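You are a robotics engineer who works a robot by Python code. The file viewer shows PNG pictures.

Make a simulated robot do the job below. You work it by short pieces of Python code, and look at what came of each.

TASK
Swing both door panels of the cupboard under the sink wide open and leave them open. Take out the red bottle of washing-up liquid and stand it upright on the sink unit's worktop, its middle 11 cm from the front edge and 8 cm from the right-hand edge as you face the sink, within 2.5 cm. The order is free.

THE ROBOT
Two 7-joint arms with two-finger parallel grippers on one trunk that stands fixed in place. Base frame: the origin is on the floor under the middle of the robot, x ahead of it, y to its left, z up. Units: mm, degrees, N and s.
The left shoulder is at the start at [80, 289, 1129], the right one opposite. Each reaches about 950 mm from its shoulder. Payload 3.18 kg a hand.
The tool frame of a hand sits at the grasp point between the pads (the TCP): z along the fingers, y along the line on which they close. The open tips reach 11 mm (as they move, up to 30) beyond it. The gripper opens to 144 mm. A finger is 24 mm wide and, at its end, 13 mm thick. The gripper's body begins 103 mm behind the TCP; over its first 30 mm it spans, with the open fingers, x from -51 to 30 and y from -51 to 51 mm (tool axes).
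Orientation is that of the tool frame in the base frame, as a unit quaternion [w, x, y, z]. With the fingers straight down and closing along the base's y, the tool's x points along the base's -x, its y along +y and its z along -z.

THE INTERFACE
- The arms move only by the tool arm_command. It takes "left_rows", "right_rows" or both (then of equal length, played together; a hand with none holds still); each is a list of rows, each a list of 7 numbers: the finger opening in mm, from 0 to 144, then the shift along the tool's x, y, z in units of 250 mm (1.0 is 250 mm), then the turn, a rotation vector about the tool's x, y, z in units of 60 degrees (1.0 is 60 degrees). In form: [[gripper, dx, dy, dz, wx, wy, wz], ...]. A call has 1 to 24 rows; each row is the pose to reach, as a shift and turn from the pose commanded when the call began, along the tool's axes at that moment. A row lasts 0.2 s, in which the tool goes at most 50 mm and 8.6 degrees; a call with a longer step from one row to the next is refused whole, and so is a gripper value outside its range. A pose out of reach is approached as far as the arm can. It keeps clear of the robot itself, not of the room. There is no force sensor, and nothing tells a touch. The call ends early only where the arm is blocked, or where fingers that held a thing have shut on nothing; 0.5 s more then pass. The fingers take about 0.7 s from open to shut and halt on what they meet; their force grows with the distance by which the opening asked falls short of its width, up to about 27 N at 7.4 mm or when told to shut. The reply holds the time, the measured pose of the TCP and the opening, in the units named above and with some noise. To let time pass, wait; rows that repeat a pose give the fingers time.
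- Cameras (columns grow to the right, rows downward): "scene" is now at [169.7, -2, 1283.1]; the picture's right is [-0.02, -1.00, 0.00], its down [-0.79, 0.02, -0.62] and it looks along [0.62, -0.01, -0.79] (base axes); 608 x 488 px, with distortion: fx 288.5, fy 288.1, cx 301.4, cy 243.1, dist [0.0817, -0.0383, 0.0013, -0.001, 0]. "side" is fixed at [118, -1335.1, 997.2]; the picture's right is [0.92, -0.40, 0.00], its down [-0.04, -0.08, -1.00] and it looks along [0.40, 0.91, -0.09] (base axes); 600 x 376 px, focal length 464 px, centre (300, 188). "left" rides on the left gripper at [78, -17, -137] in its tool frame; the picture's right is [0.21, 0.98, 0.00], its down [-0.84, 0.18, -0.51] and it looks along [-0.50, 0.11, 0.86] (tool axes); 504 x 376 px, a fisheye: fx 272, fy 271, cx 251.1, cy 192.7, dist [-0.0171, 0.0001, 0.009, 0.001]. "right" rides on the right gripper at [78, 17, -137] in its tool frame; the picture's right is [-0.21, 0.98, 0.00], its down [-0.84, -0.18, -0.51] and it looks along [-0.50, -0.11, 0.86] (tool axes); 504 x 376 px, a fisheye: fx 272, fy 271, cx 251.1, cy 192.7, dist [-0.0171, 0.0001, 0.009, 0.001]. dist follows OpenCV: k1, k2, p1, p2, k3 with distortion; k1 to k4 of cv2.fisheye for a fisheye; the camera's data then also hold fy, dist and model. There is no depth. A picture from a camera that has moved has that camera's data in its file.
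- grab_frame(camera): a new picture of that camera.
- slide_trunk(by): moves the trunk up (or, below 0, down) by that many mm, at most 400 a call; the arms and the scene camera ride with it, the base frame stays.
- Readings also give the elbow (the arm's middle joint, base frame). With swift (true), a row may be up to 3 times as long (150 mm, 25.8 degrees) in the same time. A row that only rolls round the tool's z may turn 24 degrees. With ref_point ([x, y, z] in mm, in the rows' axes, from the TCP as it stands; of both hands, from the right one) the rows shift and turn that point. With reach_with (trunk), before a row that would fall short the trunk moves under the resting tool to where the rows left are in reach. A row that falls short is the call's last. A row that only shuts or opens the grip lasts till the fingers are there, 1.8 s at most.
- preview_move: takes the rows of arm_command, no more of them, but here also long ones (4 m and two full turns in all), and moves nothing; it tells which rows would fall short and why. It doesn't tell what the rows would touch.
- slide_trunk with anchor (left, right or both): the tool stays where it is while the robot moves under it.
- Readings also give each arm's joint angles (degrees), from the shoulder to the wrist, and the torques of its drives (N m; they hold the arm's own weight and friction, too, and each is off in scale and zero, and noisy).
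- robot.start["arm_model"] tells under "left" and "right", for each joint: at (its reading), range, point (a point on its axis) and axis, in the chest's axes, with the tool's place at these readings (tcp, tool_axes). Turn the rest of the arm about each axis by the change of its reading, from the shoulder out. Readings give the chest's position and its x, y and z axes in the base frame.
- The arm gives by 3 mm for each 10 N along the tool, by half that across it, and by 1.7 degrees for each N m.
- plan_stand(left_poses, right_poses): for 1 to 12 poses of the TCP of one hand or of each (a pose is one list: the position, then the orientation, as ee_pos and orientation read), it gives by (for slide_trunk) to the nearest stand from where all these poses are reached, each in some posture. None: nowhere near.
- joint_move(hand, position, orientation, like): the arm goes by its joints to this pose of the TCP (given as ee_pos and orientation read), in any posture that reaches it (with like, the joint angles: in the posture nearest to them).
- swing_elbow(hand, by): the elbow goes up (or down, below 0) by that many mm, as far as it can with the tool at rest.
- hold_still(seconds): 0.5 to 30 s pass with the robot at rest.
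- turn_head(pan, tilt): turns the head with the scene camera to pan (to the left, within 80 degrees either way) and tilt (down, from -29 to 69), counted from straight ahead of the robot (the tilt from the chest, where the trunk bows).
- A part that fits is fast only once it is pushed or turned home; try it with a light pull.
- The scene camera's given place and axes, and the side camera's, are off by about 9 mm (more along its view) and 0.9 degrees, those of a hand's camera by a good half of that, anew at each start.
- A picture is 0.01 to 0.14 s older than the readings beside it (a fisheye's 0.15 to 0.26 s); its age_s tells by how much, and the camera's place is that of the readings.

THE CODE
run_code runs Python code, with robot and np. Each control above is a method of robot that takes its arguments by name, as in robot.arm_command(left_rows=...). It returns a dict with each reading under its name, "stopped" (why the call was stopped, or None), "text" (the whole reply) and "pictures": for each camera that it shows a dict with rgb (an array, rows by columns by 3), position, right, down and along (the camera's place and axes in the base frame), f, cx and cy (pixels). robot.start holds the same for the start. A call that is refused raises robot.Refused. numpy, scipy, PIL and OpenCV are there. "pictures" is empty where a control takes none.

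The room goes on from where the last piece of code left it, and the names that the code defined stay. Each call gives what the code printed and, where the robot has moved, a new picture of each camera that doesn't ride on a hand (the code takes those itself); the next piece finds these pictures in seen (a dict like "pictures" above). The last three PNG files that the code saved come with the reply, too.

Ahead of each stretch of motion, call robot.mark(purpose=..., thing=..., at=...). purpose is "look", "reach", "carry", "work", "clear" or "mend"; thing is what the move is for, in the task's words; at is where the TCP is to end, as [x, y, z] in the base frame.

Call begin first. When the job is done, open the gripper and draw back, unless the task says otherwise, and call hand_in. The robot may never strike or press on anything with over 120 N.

Request:
begin()

```text
The code runs in /workdir/runs/start0.
clock: 0.0
left_ee_pos: [396.1, 133.8, 1216.7]
left_orientation: [0.0, -0.001, 1.0, -0.001]
left_gripper_width: 143.9
left_joint angles: [140.6, 29.7, -84.2, 101.8, -97.0, 134.8, -149.7]
left_joint torques: [14.78, -0.72, 8.88, -6.68, 0.05, 0.11, 0.0]
left_elbow: [322.7, 442.1, 1354.6]
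right_ee_pos: [376.1, -183.0, 1180.5]
right_orientation: [-0.001, 0.0, 1.0, 0.0]
right_gripper_width: 143.9
right_joint angles: [137.6, 39.4, -82.5, 113.4, -96.9, 133.3, -147.2]
right_joint torques: [21.91, -4.14, 9.15, -8.04, 0.14, 0.09, 0.34]
right_elbow: [309.2, -494.8, 1320.1]
trunk travel left (down, up): [-211.0, 158.0]
chest position: [60.7, 0.3, 1131.2]
chest axes: [[0.9899, -0.0004, -0.1419], [0.0004, 1.0, 0.0], [0.1419, -0.0001, 0.9899]]
head pan, tilt: [-1.3, 51.9]
at 0 s; pictures: scene, side
```

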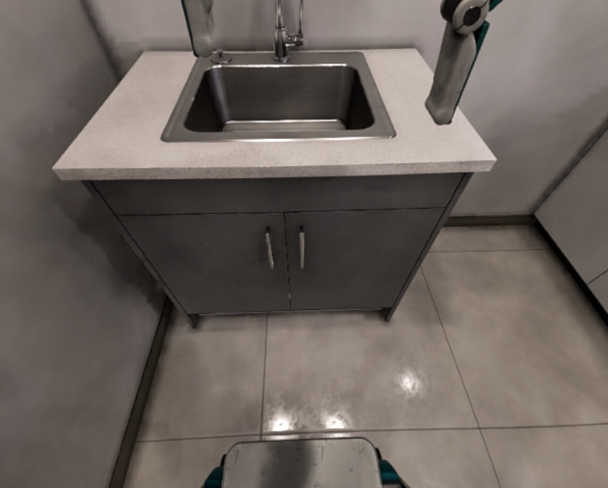

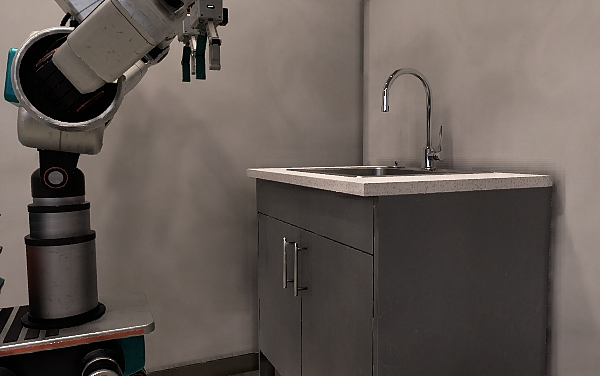

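```python
import pprint
s=robot.start
print(s.keys())
for k,v in s.items():
    if k=='pictures':
        for c,p in v.items():
            print(c,{kk:(vv if kk!='rgb' else vv.shape) for kk,vv in p.items()})
    else: print(k); pprint.pprint(v)
from PIL import Image
for c in s['pictures']:
    im=Image.fromarray(s['pictures'][c]['rgb'])
    im.resize((im.width*2,im.height*2),Image.LANCZOS).save(c+'0.png')
print([m for m in dir(robot) if not m.startswith('_')])
```

```text
dict_keys(['stopped', 'text', 'clock', 'left_ee_pos', 'left_orientation', 'left_gripper_width', 'left_joint angles', 'left_joint torques', 'left_elbow', 'right_ee_pos', 'right_orientation', 'right_gripper_width', 'right_joint angles', 'right_joint torques', 'right_elbow', 'trunk travel left (down, up)', 'chest position', 'chest axes', 'head pan, tilt', 'pictures', 'arm_model'])
stopped
None
text
('clock: 0.0\n'
 'left_ee_pos: [396.1, 133.8, 1216.7]\n'
 'left_orientation: [0.0, -0.001, 1.0, -0.001]\n'
 'left_gripper_width: 143.9\n'
 'left_joint angles: [140.6, 29.7, -84.2, 101.8, -97.0, 134.8, -149.7]\n'
 'left_joint torques: [14.78, -0.72, 8.88, -6.68, 0.05, 0.11, 0.0]\n'
 'left_elbow: [322.7, 442.1, 1354.6]\n'
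 'right_ee_pos: [376.1, -183.0, 1180.5]\n'
 'right_orientation: [-0.001, 0.0, 1.0, 0.0]\n'
 'right_gripper_width: 143.9\n'
 'right_joint angles: [137.6, 39.4, -82.5, 113.4, -96.9, 133.3, -147.2]\n'
 'right_joint torques: [21.91, -4.14, 9.15, -8.04, 0.14, 0.09, 0.34]\n'
 'right_elbow: [309.2, -494.8, 1320.1]\n'
 'trunk travel left (down, up): [-211.0, 158.0]\n'
 'chest position: [60.7, 0.3, 1131.2]\n'
 'chest axes: [[0.9899, -0.0004, -0.1419], [0.0004, 1.0, 0.0], [0.1419, '
 '-0.0001, 0.9899]]\n'
 'head pan, tilt: [-1.3, 51.9]')
clock
0.0
left_ee_pos
[396.1, 133.8, 1216.7]
left_orientation
[0.0, -0.001, 1.0, -0.001]
left_gripper_width
143.9
left_joint angles
[140.6, 29.7, -84.2, 101.8, -97.0, 134.8, -149.7]
left_joint torques
[14.78, -0.72, 8.88, -6.68, 0.05, 0.11, 0.0]
left_elbow
[322.7, 442.1, 1354.6]
right_ee_pos
[376.1, -183.0, 1180.5]
right_orientation
[-0.001, 0.0, 1.0, 0.0]
right_gripper_width
143.9
right_joint angles
[137.6, 39.4, -82.5, 113.4, -96.9, 133.3, -147.2]
right_joint torques
[21.91, -4.14, 9.15, -8.04, 0.14, 0.09, 0.34]
right_elbow
[309.2, -494.8, 1320.1]
trunk travel left (down, up)
[-211.0, 158.0]
chest position
[60.7, 0.3, 1131.2]
chest axes
[[0.9899, -0.0004, -0.1419], [0.0004, 1.0, 0.0], [0.1419, -0.0001, 0.9899]]
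head pan, tilt
[-1.3, 51.9]
scene {'position': array([ 169.7,   -2. , 1283.1]), 'right': array([-0.0228, -0.9997,  0.    ]), 'down': array([-0.7872,  0.0179, -0.6165]), 'along': array([ 0.6163, -0.0141, -0.7874]), 'f': 288.5, 'cx': 301.4, 'cy': 243.1, 'fy': 288.1, 'dist': array([ 0.0817, -0.0383,  0.0013, -0.001 ,  0.    ]), 'model': 'radial', 'age_s': 0.042, 'rgb': (488, 608, 3)}
right {'position': array([ 298.5, -168.3, 1318.1]), 'right': array([2.100e-01, 9.777e-01, 9.000e-04]), 'down': array([ 0.8432, -0.1816,  0.5061]), 'along': array([ 0.495 , -0.1055, -0.8625]), 'f': 272.0, 'cx': 251.1, 'cy': 192.7, 'fy': 271.0, 'dist': array([-0.0171,  0.0001,  0.009 ,  0.001 ]), 'model': 'fisheye', 'age_s': 0.243, 'rgb': (376, 504, 3)}
left {'position': array([ 319. ,  116.7, 1354.3]), 'right': array([-2.101e-01,  9.777e-01, -5.000e-04]), 'down': array([0.8427, 0.1814, 0.5069]), 'along': array([ 0.4957,  0.1062, -0.8619]), 'f': 272.0, 'cx': 251.1, 'cy': 192.7, 'fy': 271.0, 'dist': array([-0.0171,  0.0001,  0.009 ,  0.001 ]), 'model': 'fisheye', 'age_s': 0.197, 'rgb': (376, 504, 3)}
side {'position': array([  118. , -1335.1,   997.2]), 'right': array([ 0.9163, -0.4006,  0.    ]), 'down': array([-0.0351, -0.0802, -0.9962]), 'along': array([ 0.399 ,  0.9127, -0.0876]), 'f': 464.1, 'cx': 300.0, 'cy': 188.0, 'age_s': 0.048, 'rgb': (376, 600, 3)}
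arm_model
{'left': {'at': [140.57, 29.73, -84.21, 101.76, -97.03, 134.75, -149.65],
          'axis': [[0.0, -1.0, 0.0],
                   [-0.7724, 0.0, 0.6351],
                   [-0.5515, -0.4958, -0.6708],
                   [0.8002, -0.0875, -0.5933],
                   [-0.1181, 0.9469, -0.299],
                   [0.3614, 0.7487, 0.5557],
                   [-0.1415, 0.0016, 0.9899]],
          'point': [[20.0, 215.6, 0.0],
                    [20.0, 288.6, 0.0],
                    [80.2, 342.7, 73.3],
                    [228.1, 442.0, 258.1],
                    [259.2, 349.9, 313.6],
                    [286.2, 133.5, 381.9],
                    [294.0, 133.5, 327.5]],
          'range': [[-66.0, 170.0],
                    [-23.0, 147.0],
                    [-147.0, 147.0],
                    [2.0, 144.0],
                    [-164.0, 164.0],
                    [-164.0, 164.0],
                    [-172.0, 172.0]],
          'slides': [False, False, False, False, False, False, False],
          'tcp': [321.7, 133.1, 133.4],
          'tool_axes': [[-0.9899, -0.0015, -0.1415],
                        [-0.0012, 1.0, -0.0018],
                        [0.1415, -0.0016, -0.9899]]},
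 'right': {'at': [137.58, 39.42, -82.54, 113.35, -96.89, 133.34, -147.2],
           'axis': [[0.0, -1.0, 0.0],
                    [0.7382, 0.0, -0.6746],
                    [0.5211, -0.635, 0.5702],
                    [-0.7876, -0.1003, 0.608],
                    [0.0954, 0.9549, 0.2811],
                    [-0.3938, 0.7283, -0.5608],
                    [0.1407, 0.0004, -0.9901]],
           'point': [[20.0, -215.6, 0.0],
                     [20.0, -288.6, 0.0],
                     [76.9, -357.9, 62.3],
                     [220.0, -495.8, 224.8],
                     [249.3, -401.9, 278.3],
                     [271.1, -183.7, 342.5],
                     [278.8, -183.7, 288.1]],
           'range': [[-66.0, 170.0],
                     [-23.0, 147.0],
                     [-147.0, 147.0],
                     [2.0, 144.0],
                     [-164.0, 164.0],
                     [-164.0, 164.0],
                     [-172.0, 172.0]],
           'slides': [False, False, False, False, False, False, False],
           'tcp': [306.4, -183.6, 94.0],
           'tool_axes': [[-0.9901, 0.0003, -0.1407],
                         [0.0003, 1.0, 0.0005],
                         [0.1407, 0.0004, -0.9901]]}}
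['Refused', 'start']
at 0 s; pictures: right0.png, left0.png, side0.png
```

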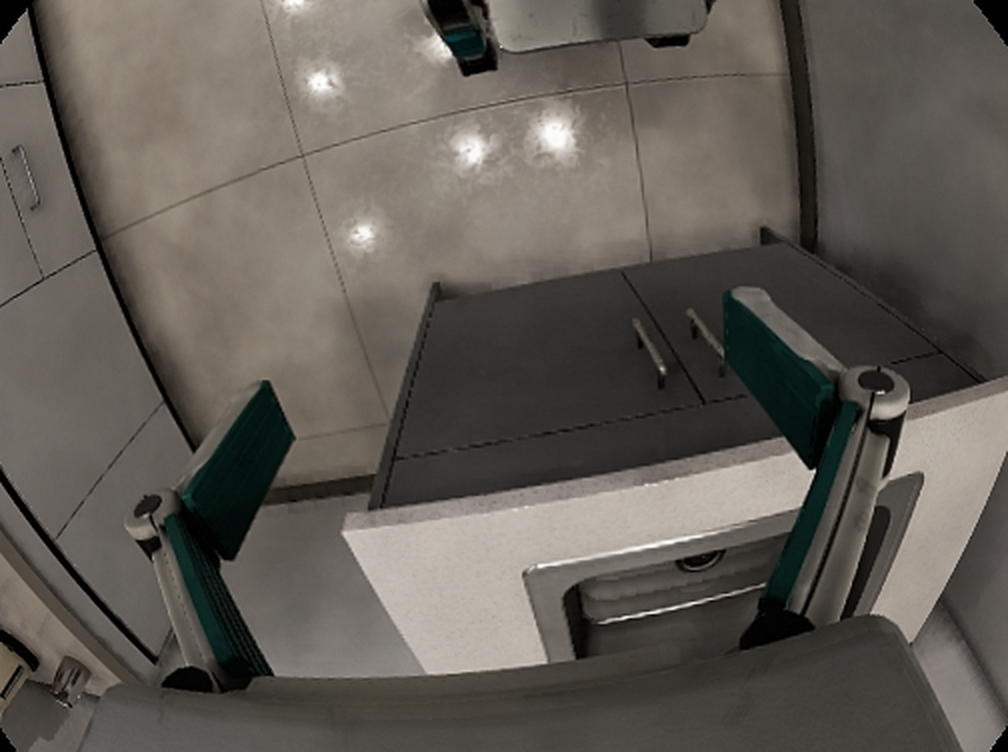

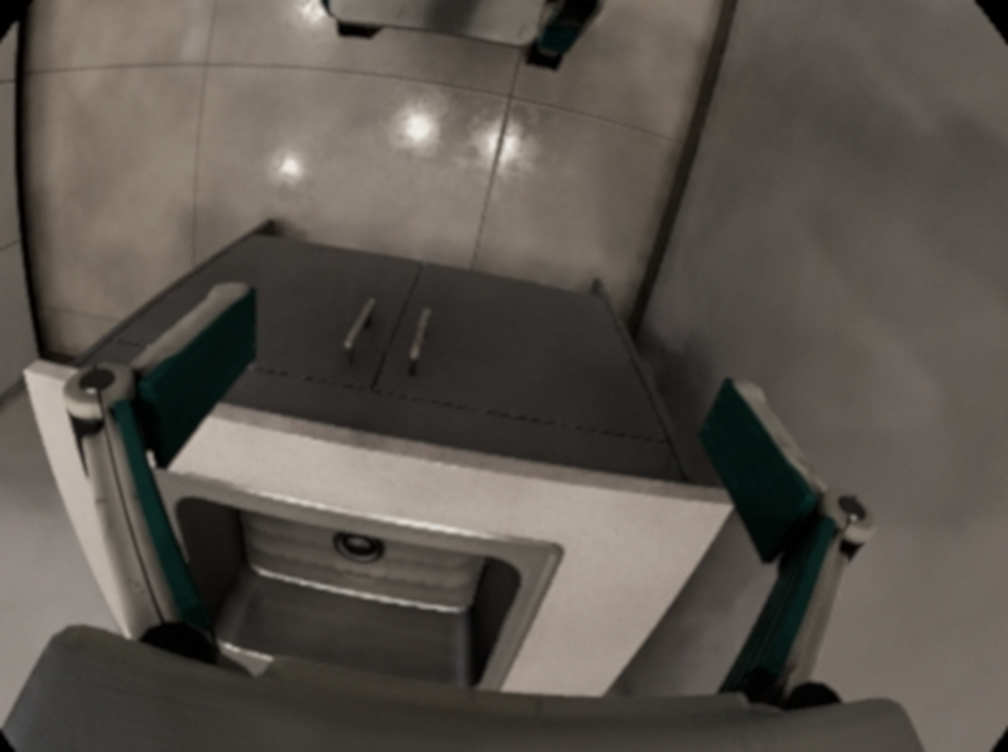

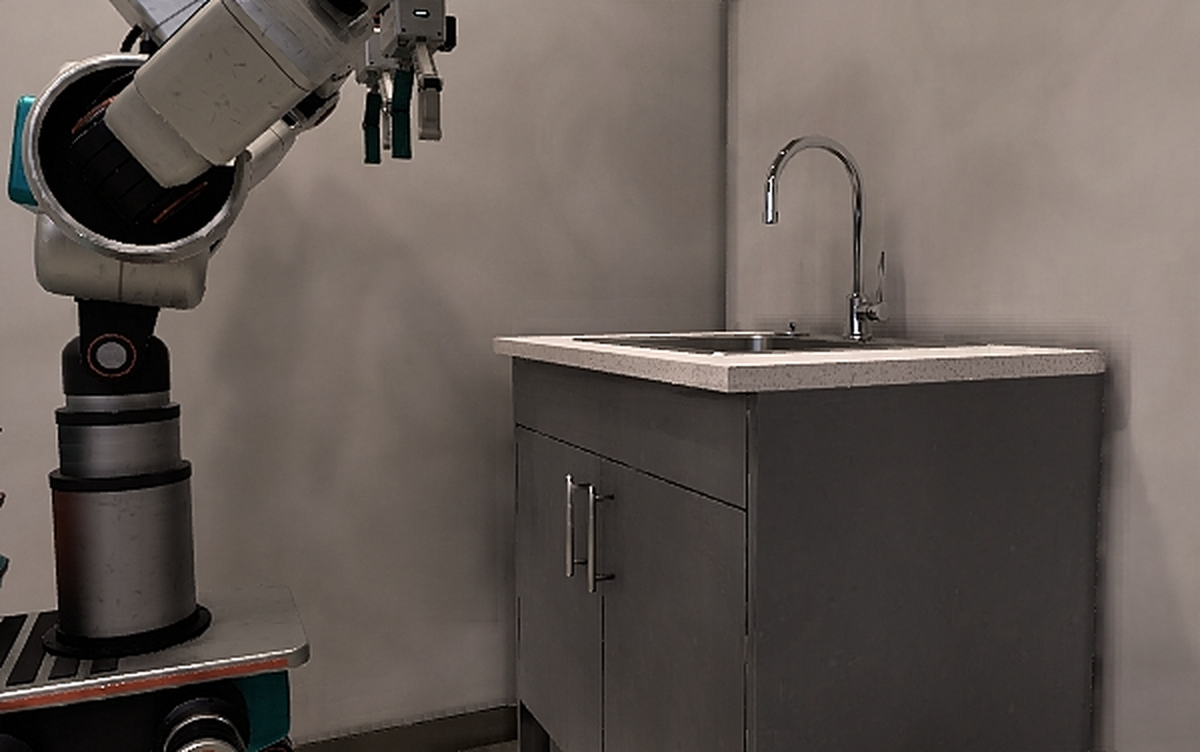

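```python
import cv2
from PIL import ImageDraw
from scipy.spatial.transform import Rotation as Rot, Slerp
from scipy.optimize import least_squares
np.set_printoptions(precision=1,suppress=True,linewidth=160)
def K(p): return np.array([[p['f'],0,p['cx']],[0,p.get('fy',p['f']),p['cy']],[0,0,1.]])
def Rc(p): return np.array([p['right'],p['down'],p['along']],float).T
def ray(p,uv):
    a=np.array(uv,float).reshape(1,1,2)
    m=p.get('model')
    if m=='fisheye': n=cv2.fisheye.undistortPoints(a,K(p),np.array(p['dist'],float).reshape(4,1)).ravel()
    elif m: n=cv2.undistortPoints(a,K(p),np.array(p['dist'],float)).ravel()
    else: n=(a.ravel()-[p['cx'],p['cy']])/p['f']
    d=Rc(p)@np.array([n[0],n[1],1.]); return np.array(p['position'],float),d/np.linalg.norm(d)
def proj(p,X):
    X=np.atleast_2d(np.array(X,float)); c=(X-np.array(p['position']))@Rc(p)
    m=p.get('model')
    if m=='fisheye':
        r=np.hypot(c[:,0],c[:,1]); th=np.arctan2(r,c[:,2]); k=p['dist']
        td=th*(1+k[0]*th**2+k[1]*th**4+k[2]*th**6+k[3]*th**8)
        u=np.c_[p['f']*td*c[:,0]/np.maximum(r,1e-9)+p['cx'],p['fy']*td*c[:,1]/np.maximum(r,1e-9)+p['cy']]
    else:
        u=cv2.projectPoints(c.reshape(-1,1,3),np.zeros(3),np.zeros(3),K(p),np.array(p.get('dist',np.zeros(5)),float))[0].reshape(-1,2)
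    return u if len(u)>1 else u[0]
def tri(*obs):
    A=np.zeros((3,3));b=np.zeros(3)
    for p,uv in obs:
        o,d=ray(p,uv);M=np.eye(3)-np.outer(d,d);A+=M;b+=M@o
    X=np.linalg.solve(A,b)
    return X,[np.round(proj(p,X)-np.array(uv),1) for p,uv in obs]
def hit(p,uv,ax,val):
    o,d=ray(p,uv);return o+d*(val-o[ax])/d[ax]
def crop(p,box,sc,name,gain=1.,step=10,marks=None,gamma=1.):
    x0,y0,x1,y1=box
    a=np.clip(((p['rgb'][y0:y1,x0:x1].astype(float)/255)**gamma)*255*gain,0,255).astype(np.uint8)
    im=Image.fromarray(a).resize(((x1-x0)*sc,(y1-y0)*sc),Image.BICUBIC);d=ImageDraw.Draw(im)
    for x in range((x0//step+1)*step,x1,step):
        X=(x-x0+.5)*sc;d.line([X,0,X,7],fill='yellow');d.text((X-8,8),str(x),fill='yellow')
    for y in range((y0//step+1)*step,y1,step):
        Y=(y-y0+.5)*sc;d.line([0,Y,7,Y],fill='yellow');d.text((9,Y-5),str(y),fill='yellow')
    if marks is not None:
        for u,v in np.atleast_2d(marks):
            X=(u-x0+.5)*sc;Y=(v-y0+.5)*sc;d.ellipse([X-2,Y-2,X+2,Y+2],outline='lime')
    im.save(name)
P0=s['pictures']
crop(P0['scene'],(40,140,330,340),4,'a.png',1.5)
crop(P0['scene'],(250,140,520,340),4,'b.png',1.5)
crop(P0['side'],(235,155,400,376),5,'c.png',1.5)
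```

```text
at 0 s; pictures: a.png, b.png, c.png
```

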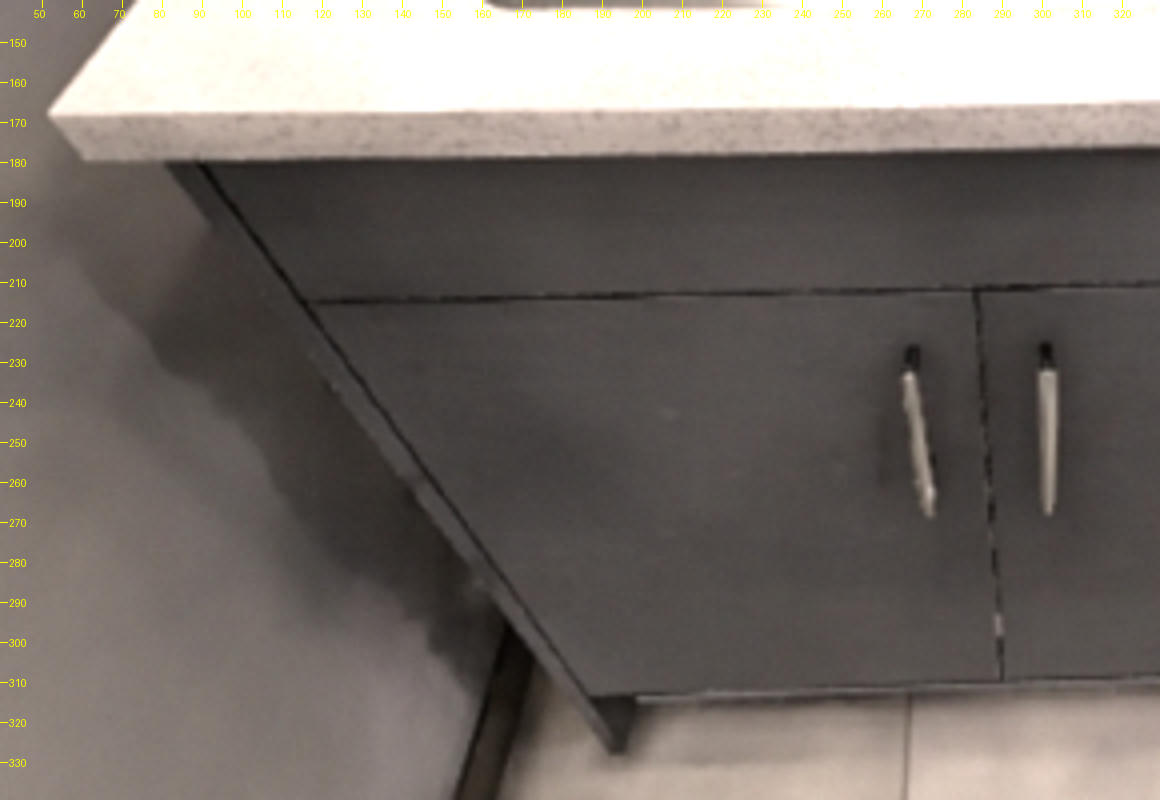

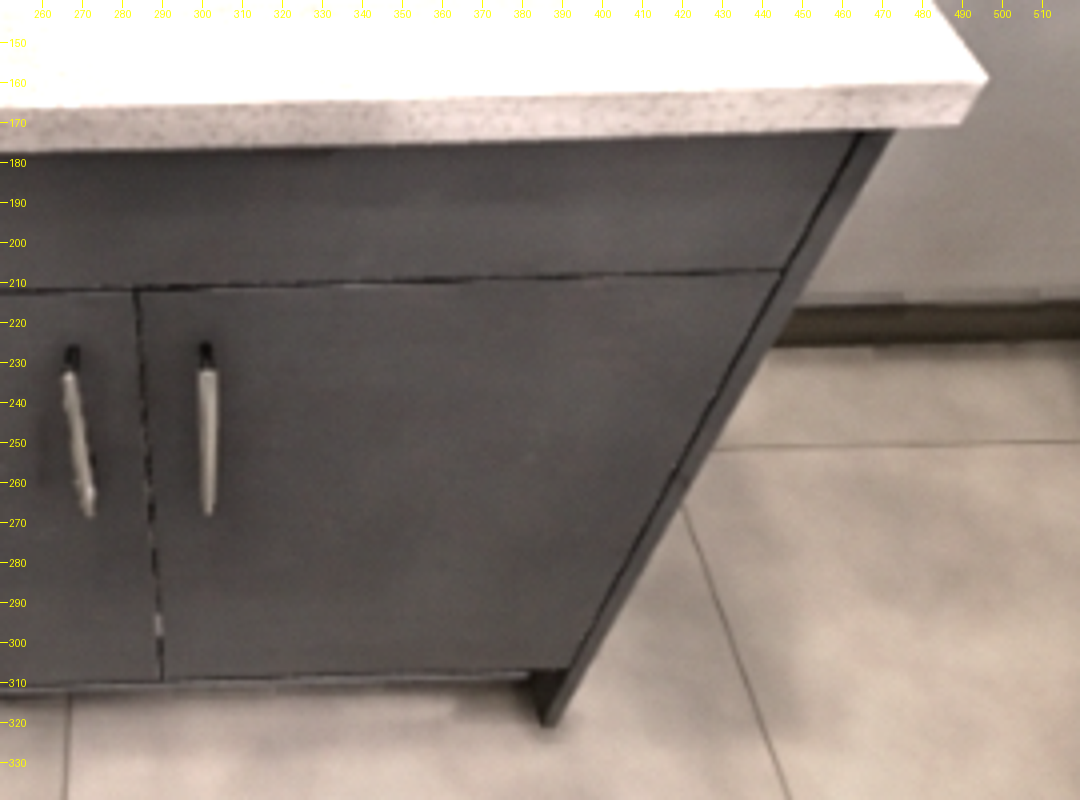

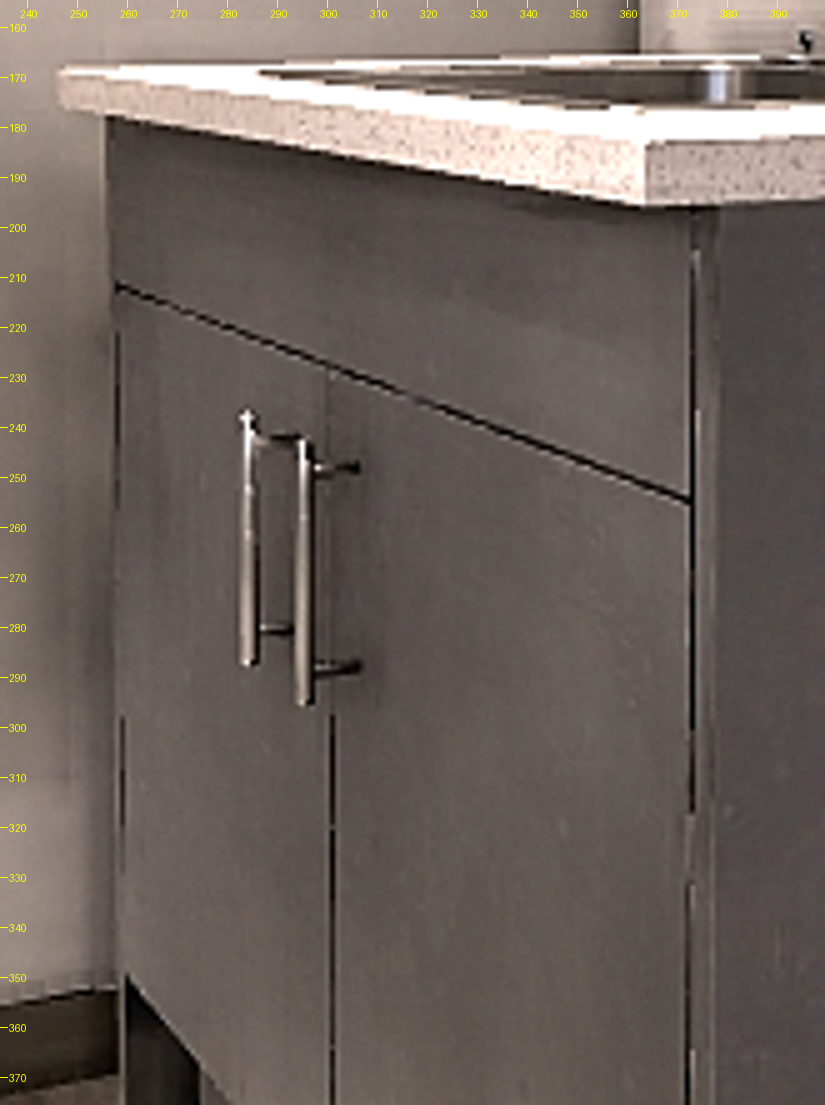

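```python
crop(P0['right'],(160,100,504,290),4,'a.png',1.8)
crop(P0['left'],(0,95,380,275),4,'b.png',1.8)
crop(P0['scene'],(120,20,520,180),3,'c.png',1.0)
```

```text
at 0 s; pictures: a.png, b.png, c.png
```

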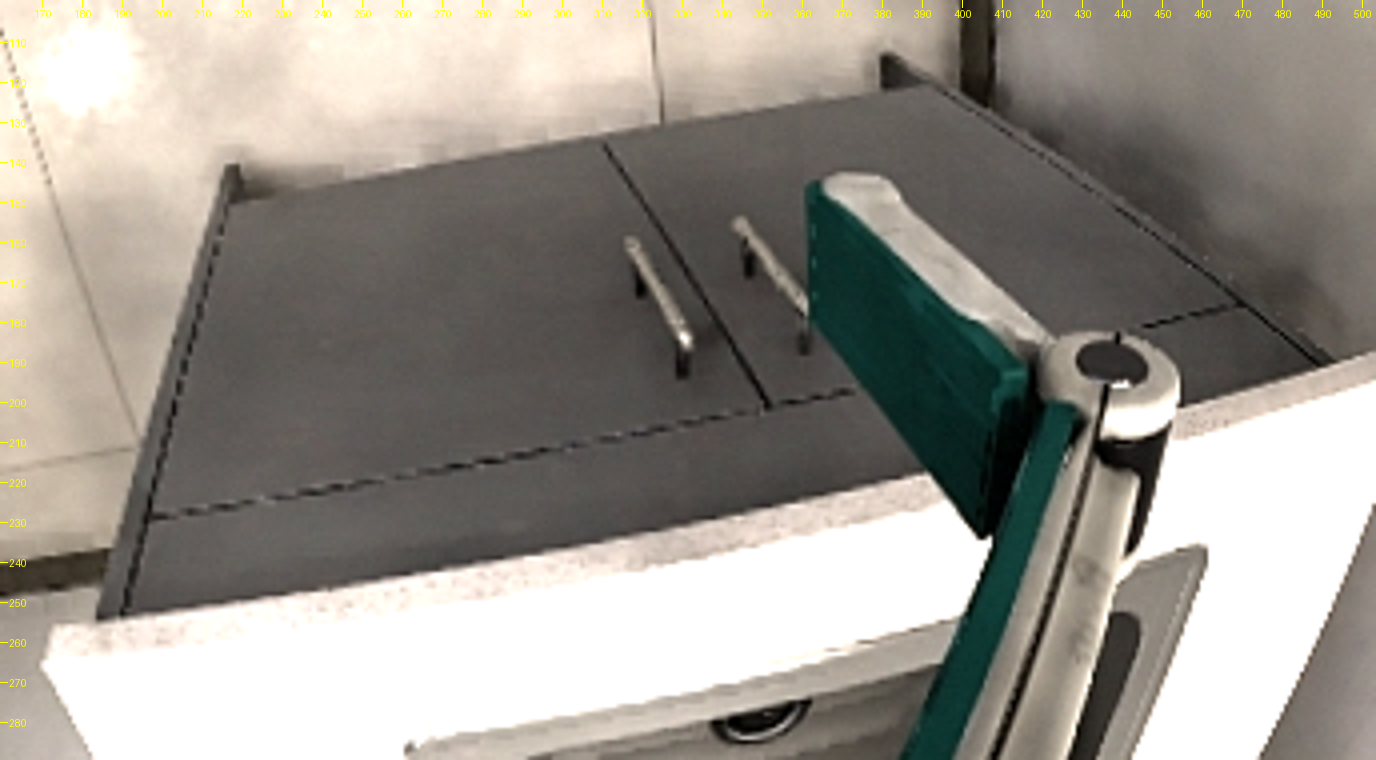

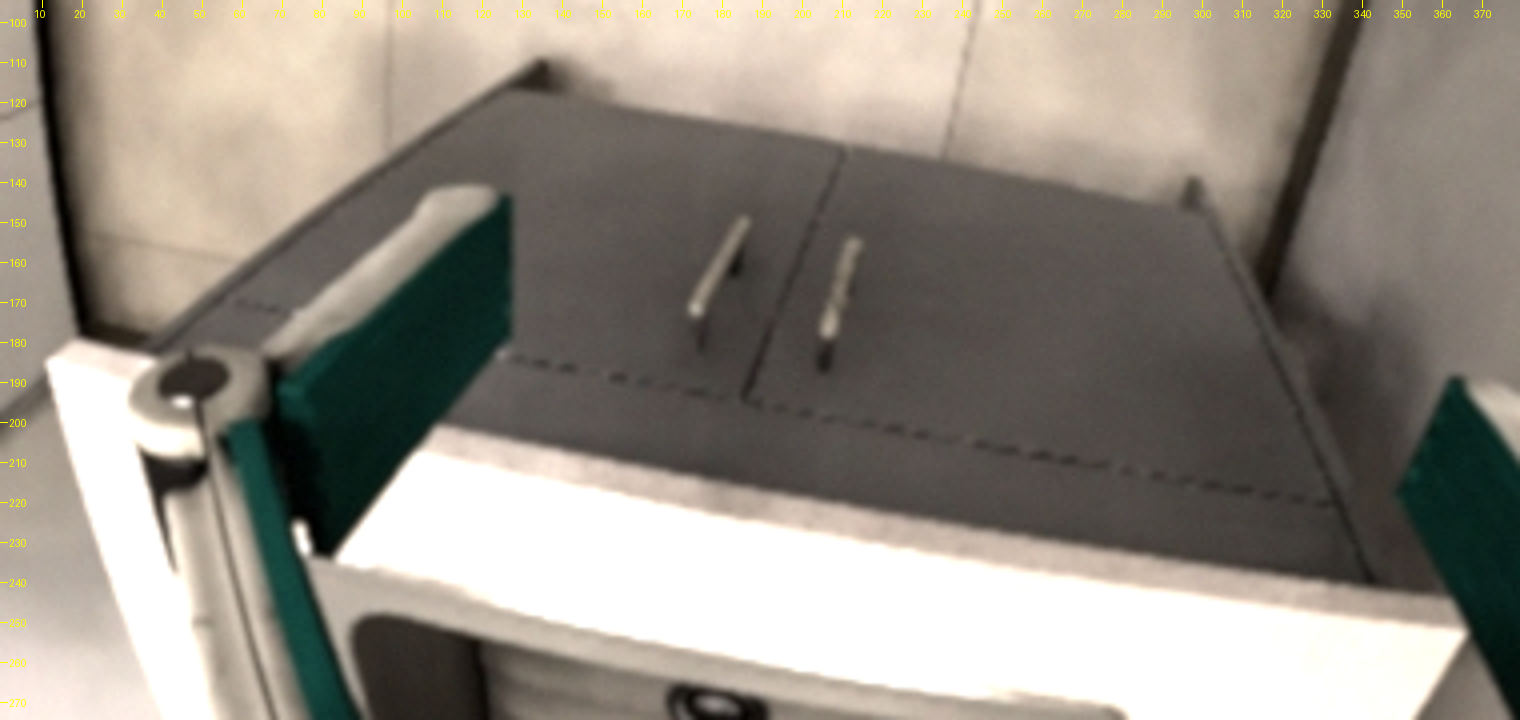

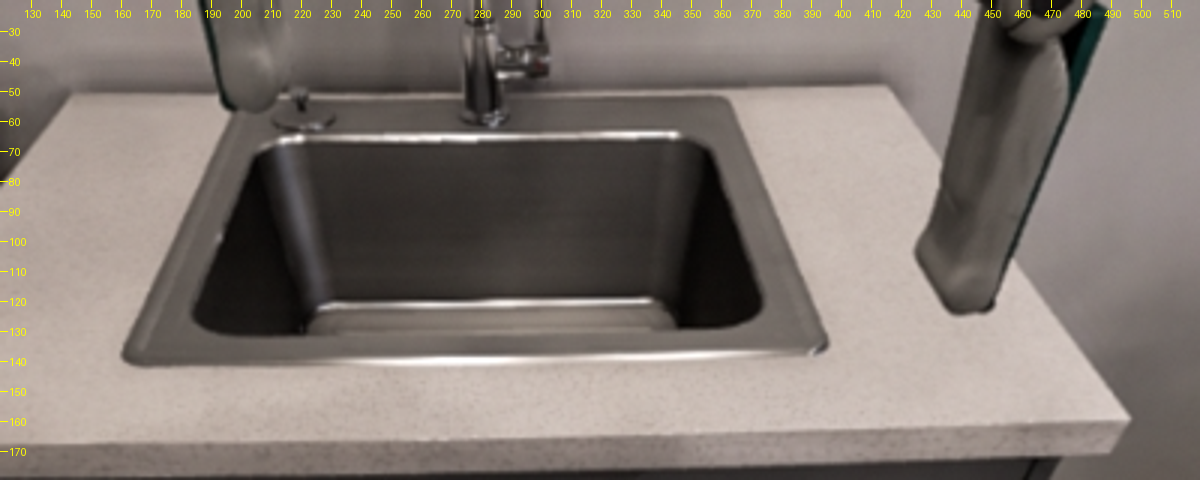

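```python
obs={
'FRt':dict(scene=(496.3,158.7),side=(363.5,183),right=(169.8,265),left=(11.5,185)),
'FRb':dict(scene=(489,170.5),side=(363.5,195.5),right=(172,255.5),left=(19,179)),
'FLt':dict(scene=(51.3,167.8),side=(246,168.7),left=(366.5,252)),
'FLb':dict(scene=(60.5,179.5),side=(246.3,176.3)),
'BRt':dict(scene=(415.3,48),side=(550.5,175)),
'BLt':dict(scene=(143,50.5)),
'DTm':dict(scene=(283.3,211.3),side=(300,227.5),right=(351.5,201),left=(185.8,194.3)),
'DTr':dict(scene=(445.3,206.7),side=(372.7,254.7),right=(196.8,229),left=(56,169.5)),
'DTl':dict(scene=(115.5,214.8),side=(257.6,211.5),right=(469.5,175),left=(333.5,220.3)),
'DBm':dict(scene=(289.8,309.3),right=(310.5,135.5),left=(210.5,131)),
'DBl':dict(scene=(187,313.3),side=(259.5,349.5),right=(392,120.5)),
'DBr':dict(scene=(391.7,306.3),right=(216.7,150.5)),
'Fr':dict(scene=(386.5,321),right=(217.5,140.5),left=(134.5,109.5)),
'Fl':dict(scene=(193.5,327.7),right=(381,113),left=(297.5,139)),
'HRt':dict(scene=(301,232.7),side=(295,242.3),right=(330.5,184.5),left=(173,172)),
'HRb':dict(scene=(301.3,267.3),side=(295.3,295.3),right=(317,159.5),left=(185.5,149.5)),
'HLt':dict(scene=(266.5,233.5),side=(283.8,236.7),left=(206.5,176.5)),
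'HLb':dict(scene=(271.7,268),side=(284,287.3),right=(344,154.5),left=(212.7,154.5)),
}
for k,o in obs.items():
    if len(o)>1:
        X,e=tri(*[(P0[c],uv) for c,uv in o.items()]);print(k,X,e)
def corr(p,c):
    q=dict(p);R=Rc(p);R2=R@Rot.from_rotvec(np.radians(c[3:6])).as_matrix()
    q['position']=np.array(p['position'])+R@c[:3];q['right'],q['down'],q['along']=R2.T;return q
names=['x0','y0','yaw','W','ztop','th','ov','D','w','zt','zb','hy','hx','hzt','hzb']
m0=np.array([750,30,0,470,900,30,30,600,400,720,100,45,35,670,500.])
def model(m):
    x0,y0,yaw,W,ztop,th,ov,D,w,zt,zb,hy,hx,hzt,hzb=m
    L=dict(FRt=(-ov,-W,ztop),FRb=(-ov,-W,ztop-th),FLt=(-ov,W,ztop),FLb=(-ov,W,ztop-th),BRt=(D,-W,ztop),BLt=(D,W,ztop),
      DTm=(0,0,zt),DTr=(0,-w,zt),DTl=(0,w,zt),DBm=(0,0,zb),DBl=(0,w,zb),DBr=(0,-w,zb),Fr=(0,-w-10,0),Fl=(0,w+10,0),
      HRt=(-hx,-hy,hzt),HRb=(-hx,-hy,hzb),HLt=(-hx,hy,hzt),HLb=(-hx,hy,hzb))
    R=Rot.from_euler('z',yaw,degrees=True).as_matrix()
    return {k:R@np.array(v)+[x0,y0,0] for k,v in L.items()}
cams=['scene','side','right','left'];sig={'scene':(6,.55),'side':(6,.55),'right':(3,.3),'left':(3,.3)}
def res(v):
    M=model(v[:15]);r=[]
    for i,c in enumerate(cams):
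        cc=v[15+6*i:21+6*i];p=corr(P0[c],cc)
        for k,o in obs.items():
            if c in o: r+=list((proj(p,M[k])-o[c])/.6)
        r+=list(cc[:3]/sig[c][0])+list(cc[3:]/sig[c][1])
    return np.array(r)
sol=least_squares(res,np.r_[m0,np.zeros(24)],loss='soft_l1')
sd=np.sqrt(np.diag(np.linalg.inv(sol.jac.T@sol.jac)))
for n,a,b in zip(names,sol.x,sd):print(n,round(a,1),round(b,1))
CC={c:sol.x[15+6*i:21+6*i] for i,c in enumerate(cams)}
print({c:np.round(v,2).tolist() for c,v in CC.items()},np.sqrt(np.mean(sol.fun**2)),np.abs(sol.fun).max())
M=model(sol.x[:15]);print(M)
```

```text
FRt [ 674.2 -424.7  914.7] [array([ 6.4, -2.3]), array([-0.1,  0.5]), array([2.5, 0.3]), array([ 1.9, -0.8])]
FRb [ 673.7 -424.9  884.8] [array([ 6. , -1.9]), array([-0.3,  1. ]), array([2.9, 0.5]), array([ 1.2, -0.5])]
FLt [672.1 479.6 909. ] [array([ 2.1, -2.9]), array([0. , 0.3]), array([ 2., -2.])]
FLb [672.4 486.5 876.5] [array([ 0.2, -1.6]), array([-0.6,  0.6])]
BRt [1294.7 -412.2  909.9] [array([ 1.3, -3.3]), array([-1.3,  3. ])]
DTm [712.8  24.2 736. ] [array([ 3.6, -2. ]), array([0.2, 0.8]), array([ 2.8, -0.9]), array([ 1.1, -1. ])]
DTr [ 714.8 -402.8  738.3] [array([ 4. , -1.7]), array([-0.3,  1. ]), array([2.3, 0.1]), array([ 0.9, -0.7])]
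DTl [712.  450.5 733.2] [array([ 4.9, -2.6]), array([0.4, 0.8]), array([ 2.7, -1.3]), array([ 1.1, -1.4])]
DBm [727.9  21.8 128.5] [array([ 3.1, -3.2]), array([-0.1, -1.8]), array([ 2.8, -0.5])]
DBl [709.7 448.6 150.9] [array([ 3. , -2.6]), array([-0.8,  1.2]), array([ 2. , -1.5])]
DBr [ 759.7 -439.9   33.5] [array([1.1, 1. ]), array([1. , 0.7])]
Fr [ 724.3 -432.9  -26.6] [array([ 3.4, -1.1]), array([1. , 0.2]), array([ 2.1, -0.8])]
Fl [737.3 483.8 -69.7] [array([ 4. , -2.2]), array([ 0.6, -0.7]), array([ 2.5, -0.5])]
HRt [672.8 -23.3 698.4] [array([ 4.1, -3. ]), array([-0.5,  1.3]), array([ 2.7, -0.9]), array([ 1.5, -0.9])]
HRb [672.7 -24.3 530.1] [array([ 3.5, -2.5]), array([-0.7,  1.1]), array([ 2.2, -0.7]), array([ 1.4, -0.7])]
HLt [669.6  72.8 699.7] [array([ 2.4, -2.6]), array([-1.6,  1. ]), array([ 1.9, -0. ])]
HLb [672.   68.2 530.2] [array([ 3.5, -2.5]), array([-0.4,  0.9]), array([ 2.1, -0.7]), array([ 1.5, -1. ])]
x0 717.3 3.1
y0 29.1 3.2
yaw 0.1 0.2
W 452.7 1.7
ztop 909.1 2.1
th 30.0 1.0
ov 40.3 1.1
D 578.6 3.6
w 430.5 1.4
zt 732.0 2.1
zb 147.3 3.5
hy 46.8 0.6
hx 41.5 1.1
hzt 694.2 2.7
hzb 525.0 2.7
{'scene': [1.04, 1.55, 0.16, 0.56, 0.22, 0.43], 'side': [-0.97, 8.88, -6.77, 0.15, 0.12, 0.41], 'right': [1.26, -0.24, -0.68, 0.07, 0.76, -0.14], 'left': [-0.24, 0.9, 1.06, 0.11, 0.69, 0.08]} 0.7644955920187628 3.9032755423170804
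{'FRt': array([ 678.1, -423.7,  909.1]), 'FRb': array([ 678.1, -423.7,  879.1]), 'FLt': array([675.9, 481.7, 909.1]), 'FLb': array([675.9, 481.7, 879.1]), 'BRt': array([1297. , -422.2,  909.1]), 'BLt': array([1294.8,  483.3,  909.1]), 'DTm': array([717.3,  29.1, 732. ]), 'DTr': array([ 718.4, -401.3,  732. ]), 'DTl': array([716.3, 459.6, 732. ]), 'DBm': array([717.3,  29.1, 147.3]), 'DBl': array([716.3, 459.6, 147.3]), 'DBr': array([ 718.4, -401.3,  147.3]), 'Fr': array([ 718.4, -411.3,    0. ]), 'Fl': array([716.3, 469.6,   0. ]), 'HRt': array([676. , -17.8, 694.2]), 'HRb': array([676. , -17.8, 525. ]), 'HLt': array([675.7,  75.9, 694.2]), 'HLb': array([675.7,  75.9, 525. ])}
at 0 s; pictures: none, as the robot has not moved
```

```python
C0={c:corr(P0[c],CC[c]) for c in cams}
crop(P0['scene'],(60,280,608,488),2,'a.png',1.5,step=20)
for uv in [(172,305),(150,390),(123,485)]: print('skirting foot',hit(C0['scene'],uv,2,0))
for uv in [(166,298),(140,388),(109,485)]: print('skirting top',hit(C0['scene'],uv,2,80))
for uv in [(534,222),(606,322)]: print('right cab',hit(C0['scene'],uv,2,0))
print('base', tri((C0['scene'],(368,439)),(C0['side'],(152,324)),(C0['right'],(251,25)),(C0['left'],(166,10))))
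for z in (450,500,550):
    print(z,[hit(C0['scene'],uv,2,z) for uv in [(232,444),(368,439),(300,438)]])
print([hit(C0['right'],uv,2,100) for uv in [(231,37),(248,35),(326,22),(344,22)]])
print([hit(C0['left'],uv,2,100) for uv in [(170,17),(188,17),(263,32),(279,33)]])
print('sink rim',[hit(C0['scene'],uv,2,910) for uv in [(396,137),(362,51),(160,141)]])
help(robot.plan_stand)
```

```text
skirting foot [833.3 597.2   0. ]
skirting foot [468.7 587.6   0. ]
skirting foot [185.1 589.4   0. ]
skirting top [828.2 595.4  80. ]
skirting top [458.6 589.4  80. ]
skirting top [185.6 595.9  80. ]
right cab [ 1307.4 -1392.5     0. ]
right cab [  694.5 -1392.      0. ]
base (array([ 231.3, -143. ,  547.5]), [array([0.6, 0.3]), array([1.1, 0.1]), array([0.6, 0.6]), array([ 0.3, -1.3])])
450 [array([241.1, 156.9, 450. ]), array([ 240.2, -160.4,  450. ]), array([246.3,  -1.1, 450. ])]
500 [array([236.7, 147.3, 500. ]), array([ 235.9, -150.9,  500. ]), array([241.6,  -1.2, 500. ])]
550 [array([232.3, 137.7, 550. ]), array([ 231.6, -141.5,  550. ]), array([237. ,  -1.3, 550. ])]
[array([ 225. , -225.6,  100. ]), array([ 231.8, -152.9,  100. ]), array([221.7, 195.1, 100. ]), array([227.6, 279.4, 100. ])]
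[array([ 220.5, -261.6,  100. ]), array([ 212.1, -178.4,  100. ]), array([224.1, 162.7, 100. ]), array([211.4, 232.2, 100. ])]
sink rim [array([ 769.5, -237.6,  910. ]), array([1280.2, -239.5,  910. ]), array([768. , 294.5, 910. ])]
Help on function call in module __main__:

call(**given)
at 0 s; pictures: a.png
```

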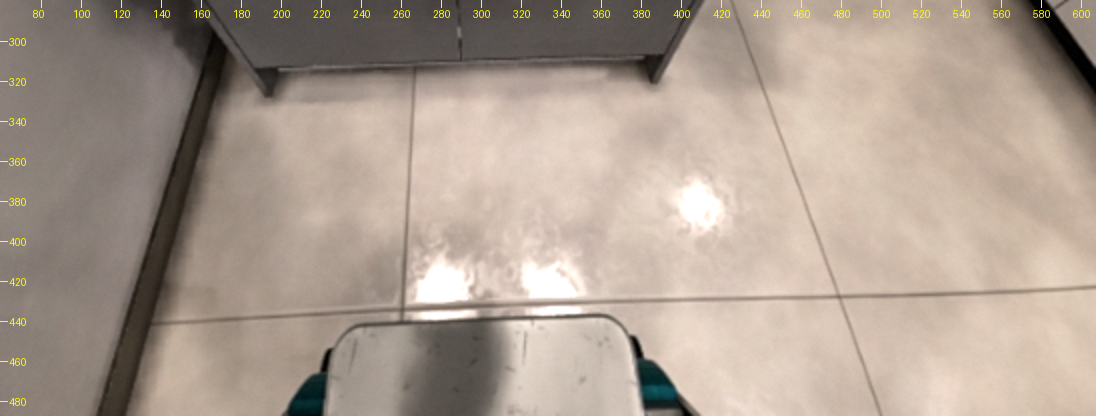

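```python
AM=s['arm_model']
def quat(R):
    q=Rot.from_matrix(R).as_quat();return [float(q[3]),float(q[0]),float(q[1]),float(q[2])]
def mat(q): return Rot.from_quat([q[1],q[2],q[3],q[0]]).as_matrix()
def fk(h,q,st):
    m=AM[h];R=np.eye(3);t=np.zeros(3);pts=[];axs=[]
    for i in range(7):
        a=np.array(m['axis'][i]);a=a/np.linalg.norm(a);p=np.array(m['point'][i])
        pts.append(R@p+t);axs.append(R@a)
        Ri=Rot.from_rotvec(a*np.radians(q[i]-m['at'][i])).as_matrix()
        t=R@(p-Ri@p)+t;R=R@Ri
    Cx=np.array(st['chest axes']).T;c=np.array(st['chest position'])
    return Cx@(R@m['tcp']+t)+c,Cx@R@np.array(m['tool_axes']).T,np.array(pts)@Cx.T+c,np.array(axs)@Cx.T
for h in('left','right'):
    a=fk(h,s[h+'_joint angles'],s);print(a[0],np.round(a[1],2).tolist(),a[2])
    a=fk(h,np.zeros(7),{'chest axes':np.eye(3),'chest position':np.zeros(3)});print('zero',a[0],np.round(a[1],2).tolist(),a[2],np.round(a[3],2).tolist())
def ori(yaw,pitch,up=True):
    # fingers along yaw, pitched down; camera (tool +x) above if up
    y,p=np.radians([yaw,pitch]);z=np.array([np.cos(y)*np.cos(p),np.sin(y)*np.cos(p),-np.sin(p)])
    x=np.array([np.cos(y)*np.sin(p),np.sin(y)*np.sin(p),np.cos(p)])*(1 if up else -1)
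    return np.array([x,np.cross(z,x),z]).T
def row(p0,R0,p,R,g):
    return [float(g)]+list(map(float,R0.T@(np.array(p)-p0)/250))+list(map(float,np.degrees(Rot.from_matrix(R0.T@R).as_rotvec())/60))
p0=np.array(s['left_ee_pos']);R0=mat(s['left_orientation'])
r=robot.preview_move(left_rows=[row(p0,R0,[600,76,700],ori(0,40,False),50)]);print(r)
print(robot.plan_stand(right_poses=[[850,-50,280]+quat(ori(0,25))]))
print(robot.plan_stand(right_poses=[[850,-50,280]+quat(ori(0,25,False))]))
```

```text
[ 397.6  133.2 1217.6] [[-1.0, 0.0, -0.0], [0.0, 1.0, -0.0], [0.0, -0.0, -1.0]] [[  80.6  215.9 1128.4]
 [  80.6  288.9 1128.4]
 [ 150.6  342.9 1192.4]
 [ 323.2  442.  1354.5]
 [ 361.7  349.8 1405. ]
 [ 397.8  133.3 1468.6]
 [ 397.8  133.4 1413.7]]
zero [  20.1  288.2 -951. ] [[-1.0, 0.0, 0.0], [0.0, 1.0, -0.0], [-0.0, -0.0, -1.0]] [[  20.   215.6    0. ]
 [  20.   288.6    0. ]
 [  20.1  288.5 -109.2]
 [  51.3  288.5 -364. ]
 [  20.1  288.4 -471.4]
 [  20.1  288.4 -700. ]
 [  20.1  288.3 -754.9]] [[0.0, -1.0, 0.0], [1.0, 0.0, 0.0], [-0.0, 0.0, 1.0], [-0.0, -1.0, 0.0], [-0.0, 0.0, 1.0], [-0.0, -0.87, 0.5], [-0.0, 0.0, 1.0]]
[ 377.2 -183.2 1180.8] [[-1.0, -0.0, 0.0], [-0.0, 1.0, 0.0], [-0.0, 0.0, -1.0]] [[  80.4 -215.3 1128.4]
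 [  80.4 -288.3 1128.4]
 [ 145.5 -357.6 1182. ]
 [ 310.2 -495.5 1322.7]
 [ 346.6 -401.6 1371.4]
 [ 377.1 -183.3 1431.8]
 [ 377.1 -183.3 1376.9]]
zero [  20.  -288.5 -951. ] [[-1.0, 0.0, 0.0], [-0.0, 1.0, 0.0], [-0.0, 0.0, -1.0]] [[  20.  -215.6    0. ]
 [  20.  -288.6    0. ]
 [  20.  -288.6 -109.2]
 [  51.2 -288.5 -364. ]
 [  19.9 -288.5 -471.5]
 [  19.9 -288.6 -700. ]
 [  19.9 -288.6 -754.9]] [[0.0, -1.0, 0.0], [-1.0, 0.0, 0.0], [-0.0, -0.0, -1.0], [-0.0, -1.0, 0.0], [-0.0, -0.0, -1.0], [-0.0, -0.87, -0.5], [0.0, 0.0, -1.0]]
{'stopped': None, 'text': 'left hand would fall short: row 1 (row 1: joint 3, 5 at its end (1 is at the shoulder); short by 46.0 mm and 5.0 degrees; another posture of the arm reaches the last pose; with reach_with the robot looks for a place from which the rows are in reach)', 'left hand would fall short': 'row 1 (row 1: joint 3, 5 at its end (1 is at the shoulder); short by 46.0 mm and 5.0 degrees; another posture of the arm reaches the last pose; with reach_with the robot looks for a place from which the rows are in reach)', 'pictures': {}}
{'stopped': None, 'text': 'by: None', 'by': None, 'pictures': {}}
{'stopped': None, 'text': 'by: None', 'by': None, 'pictures': {}}
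at 0 s; pictures: scene, side
```

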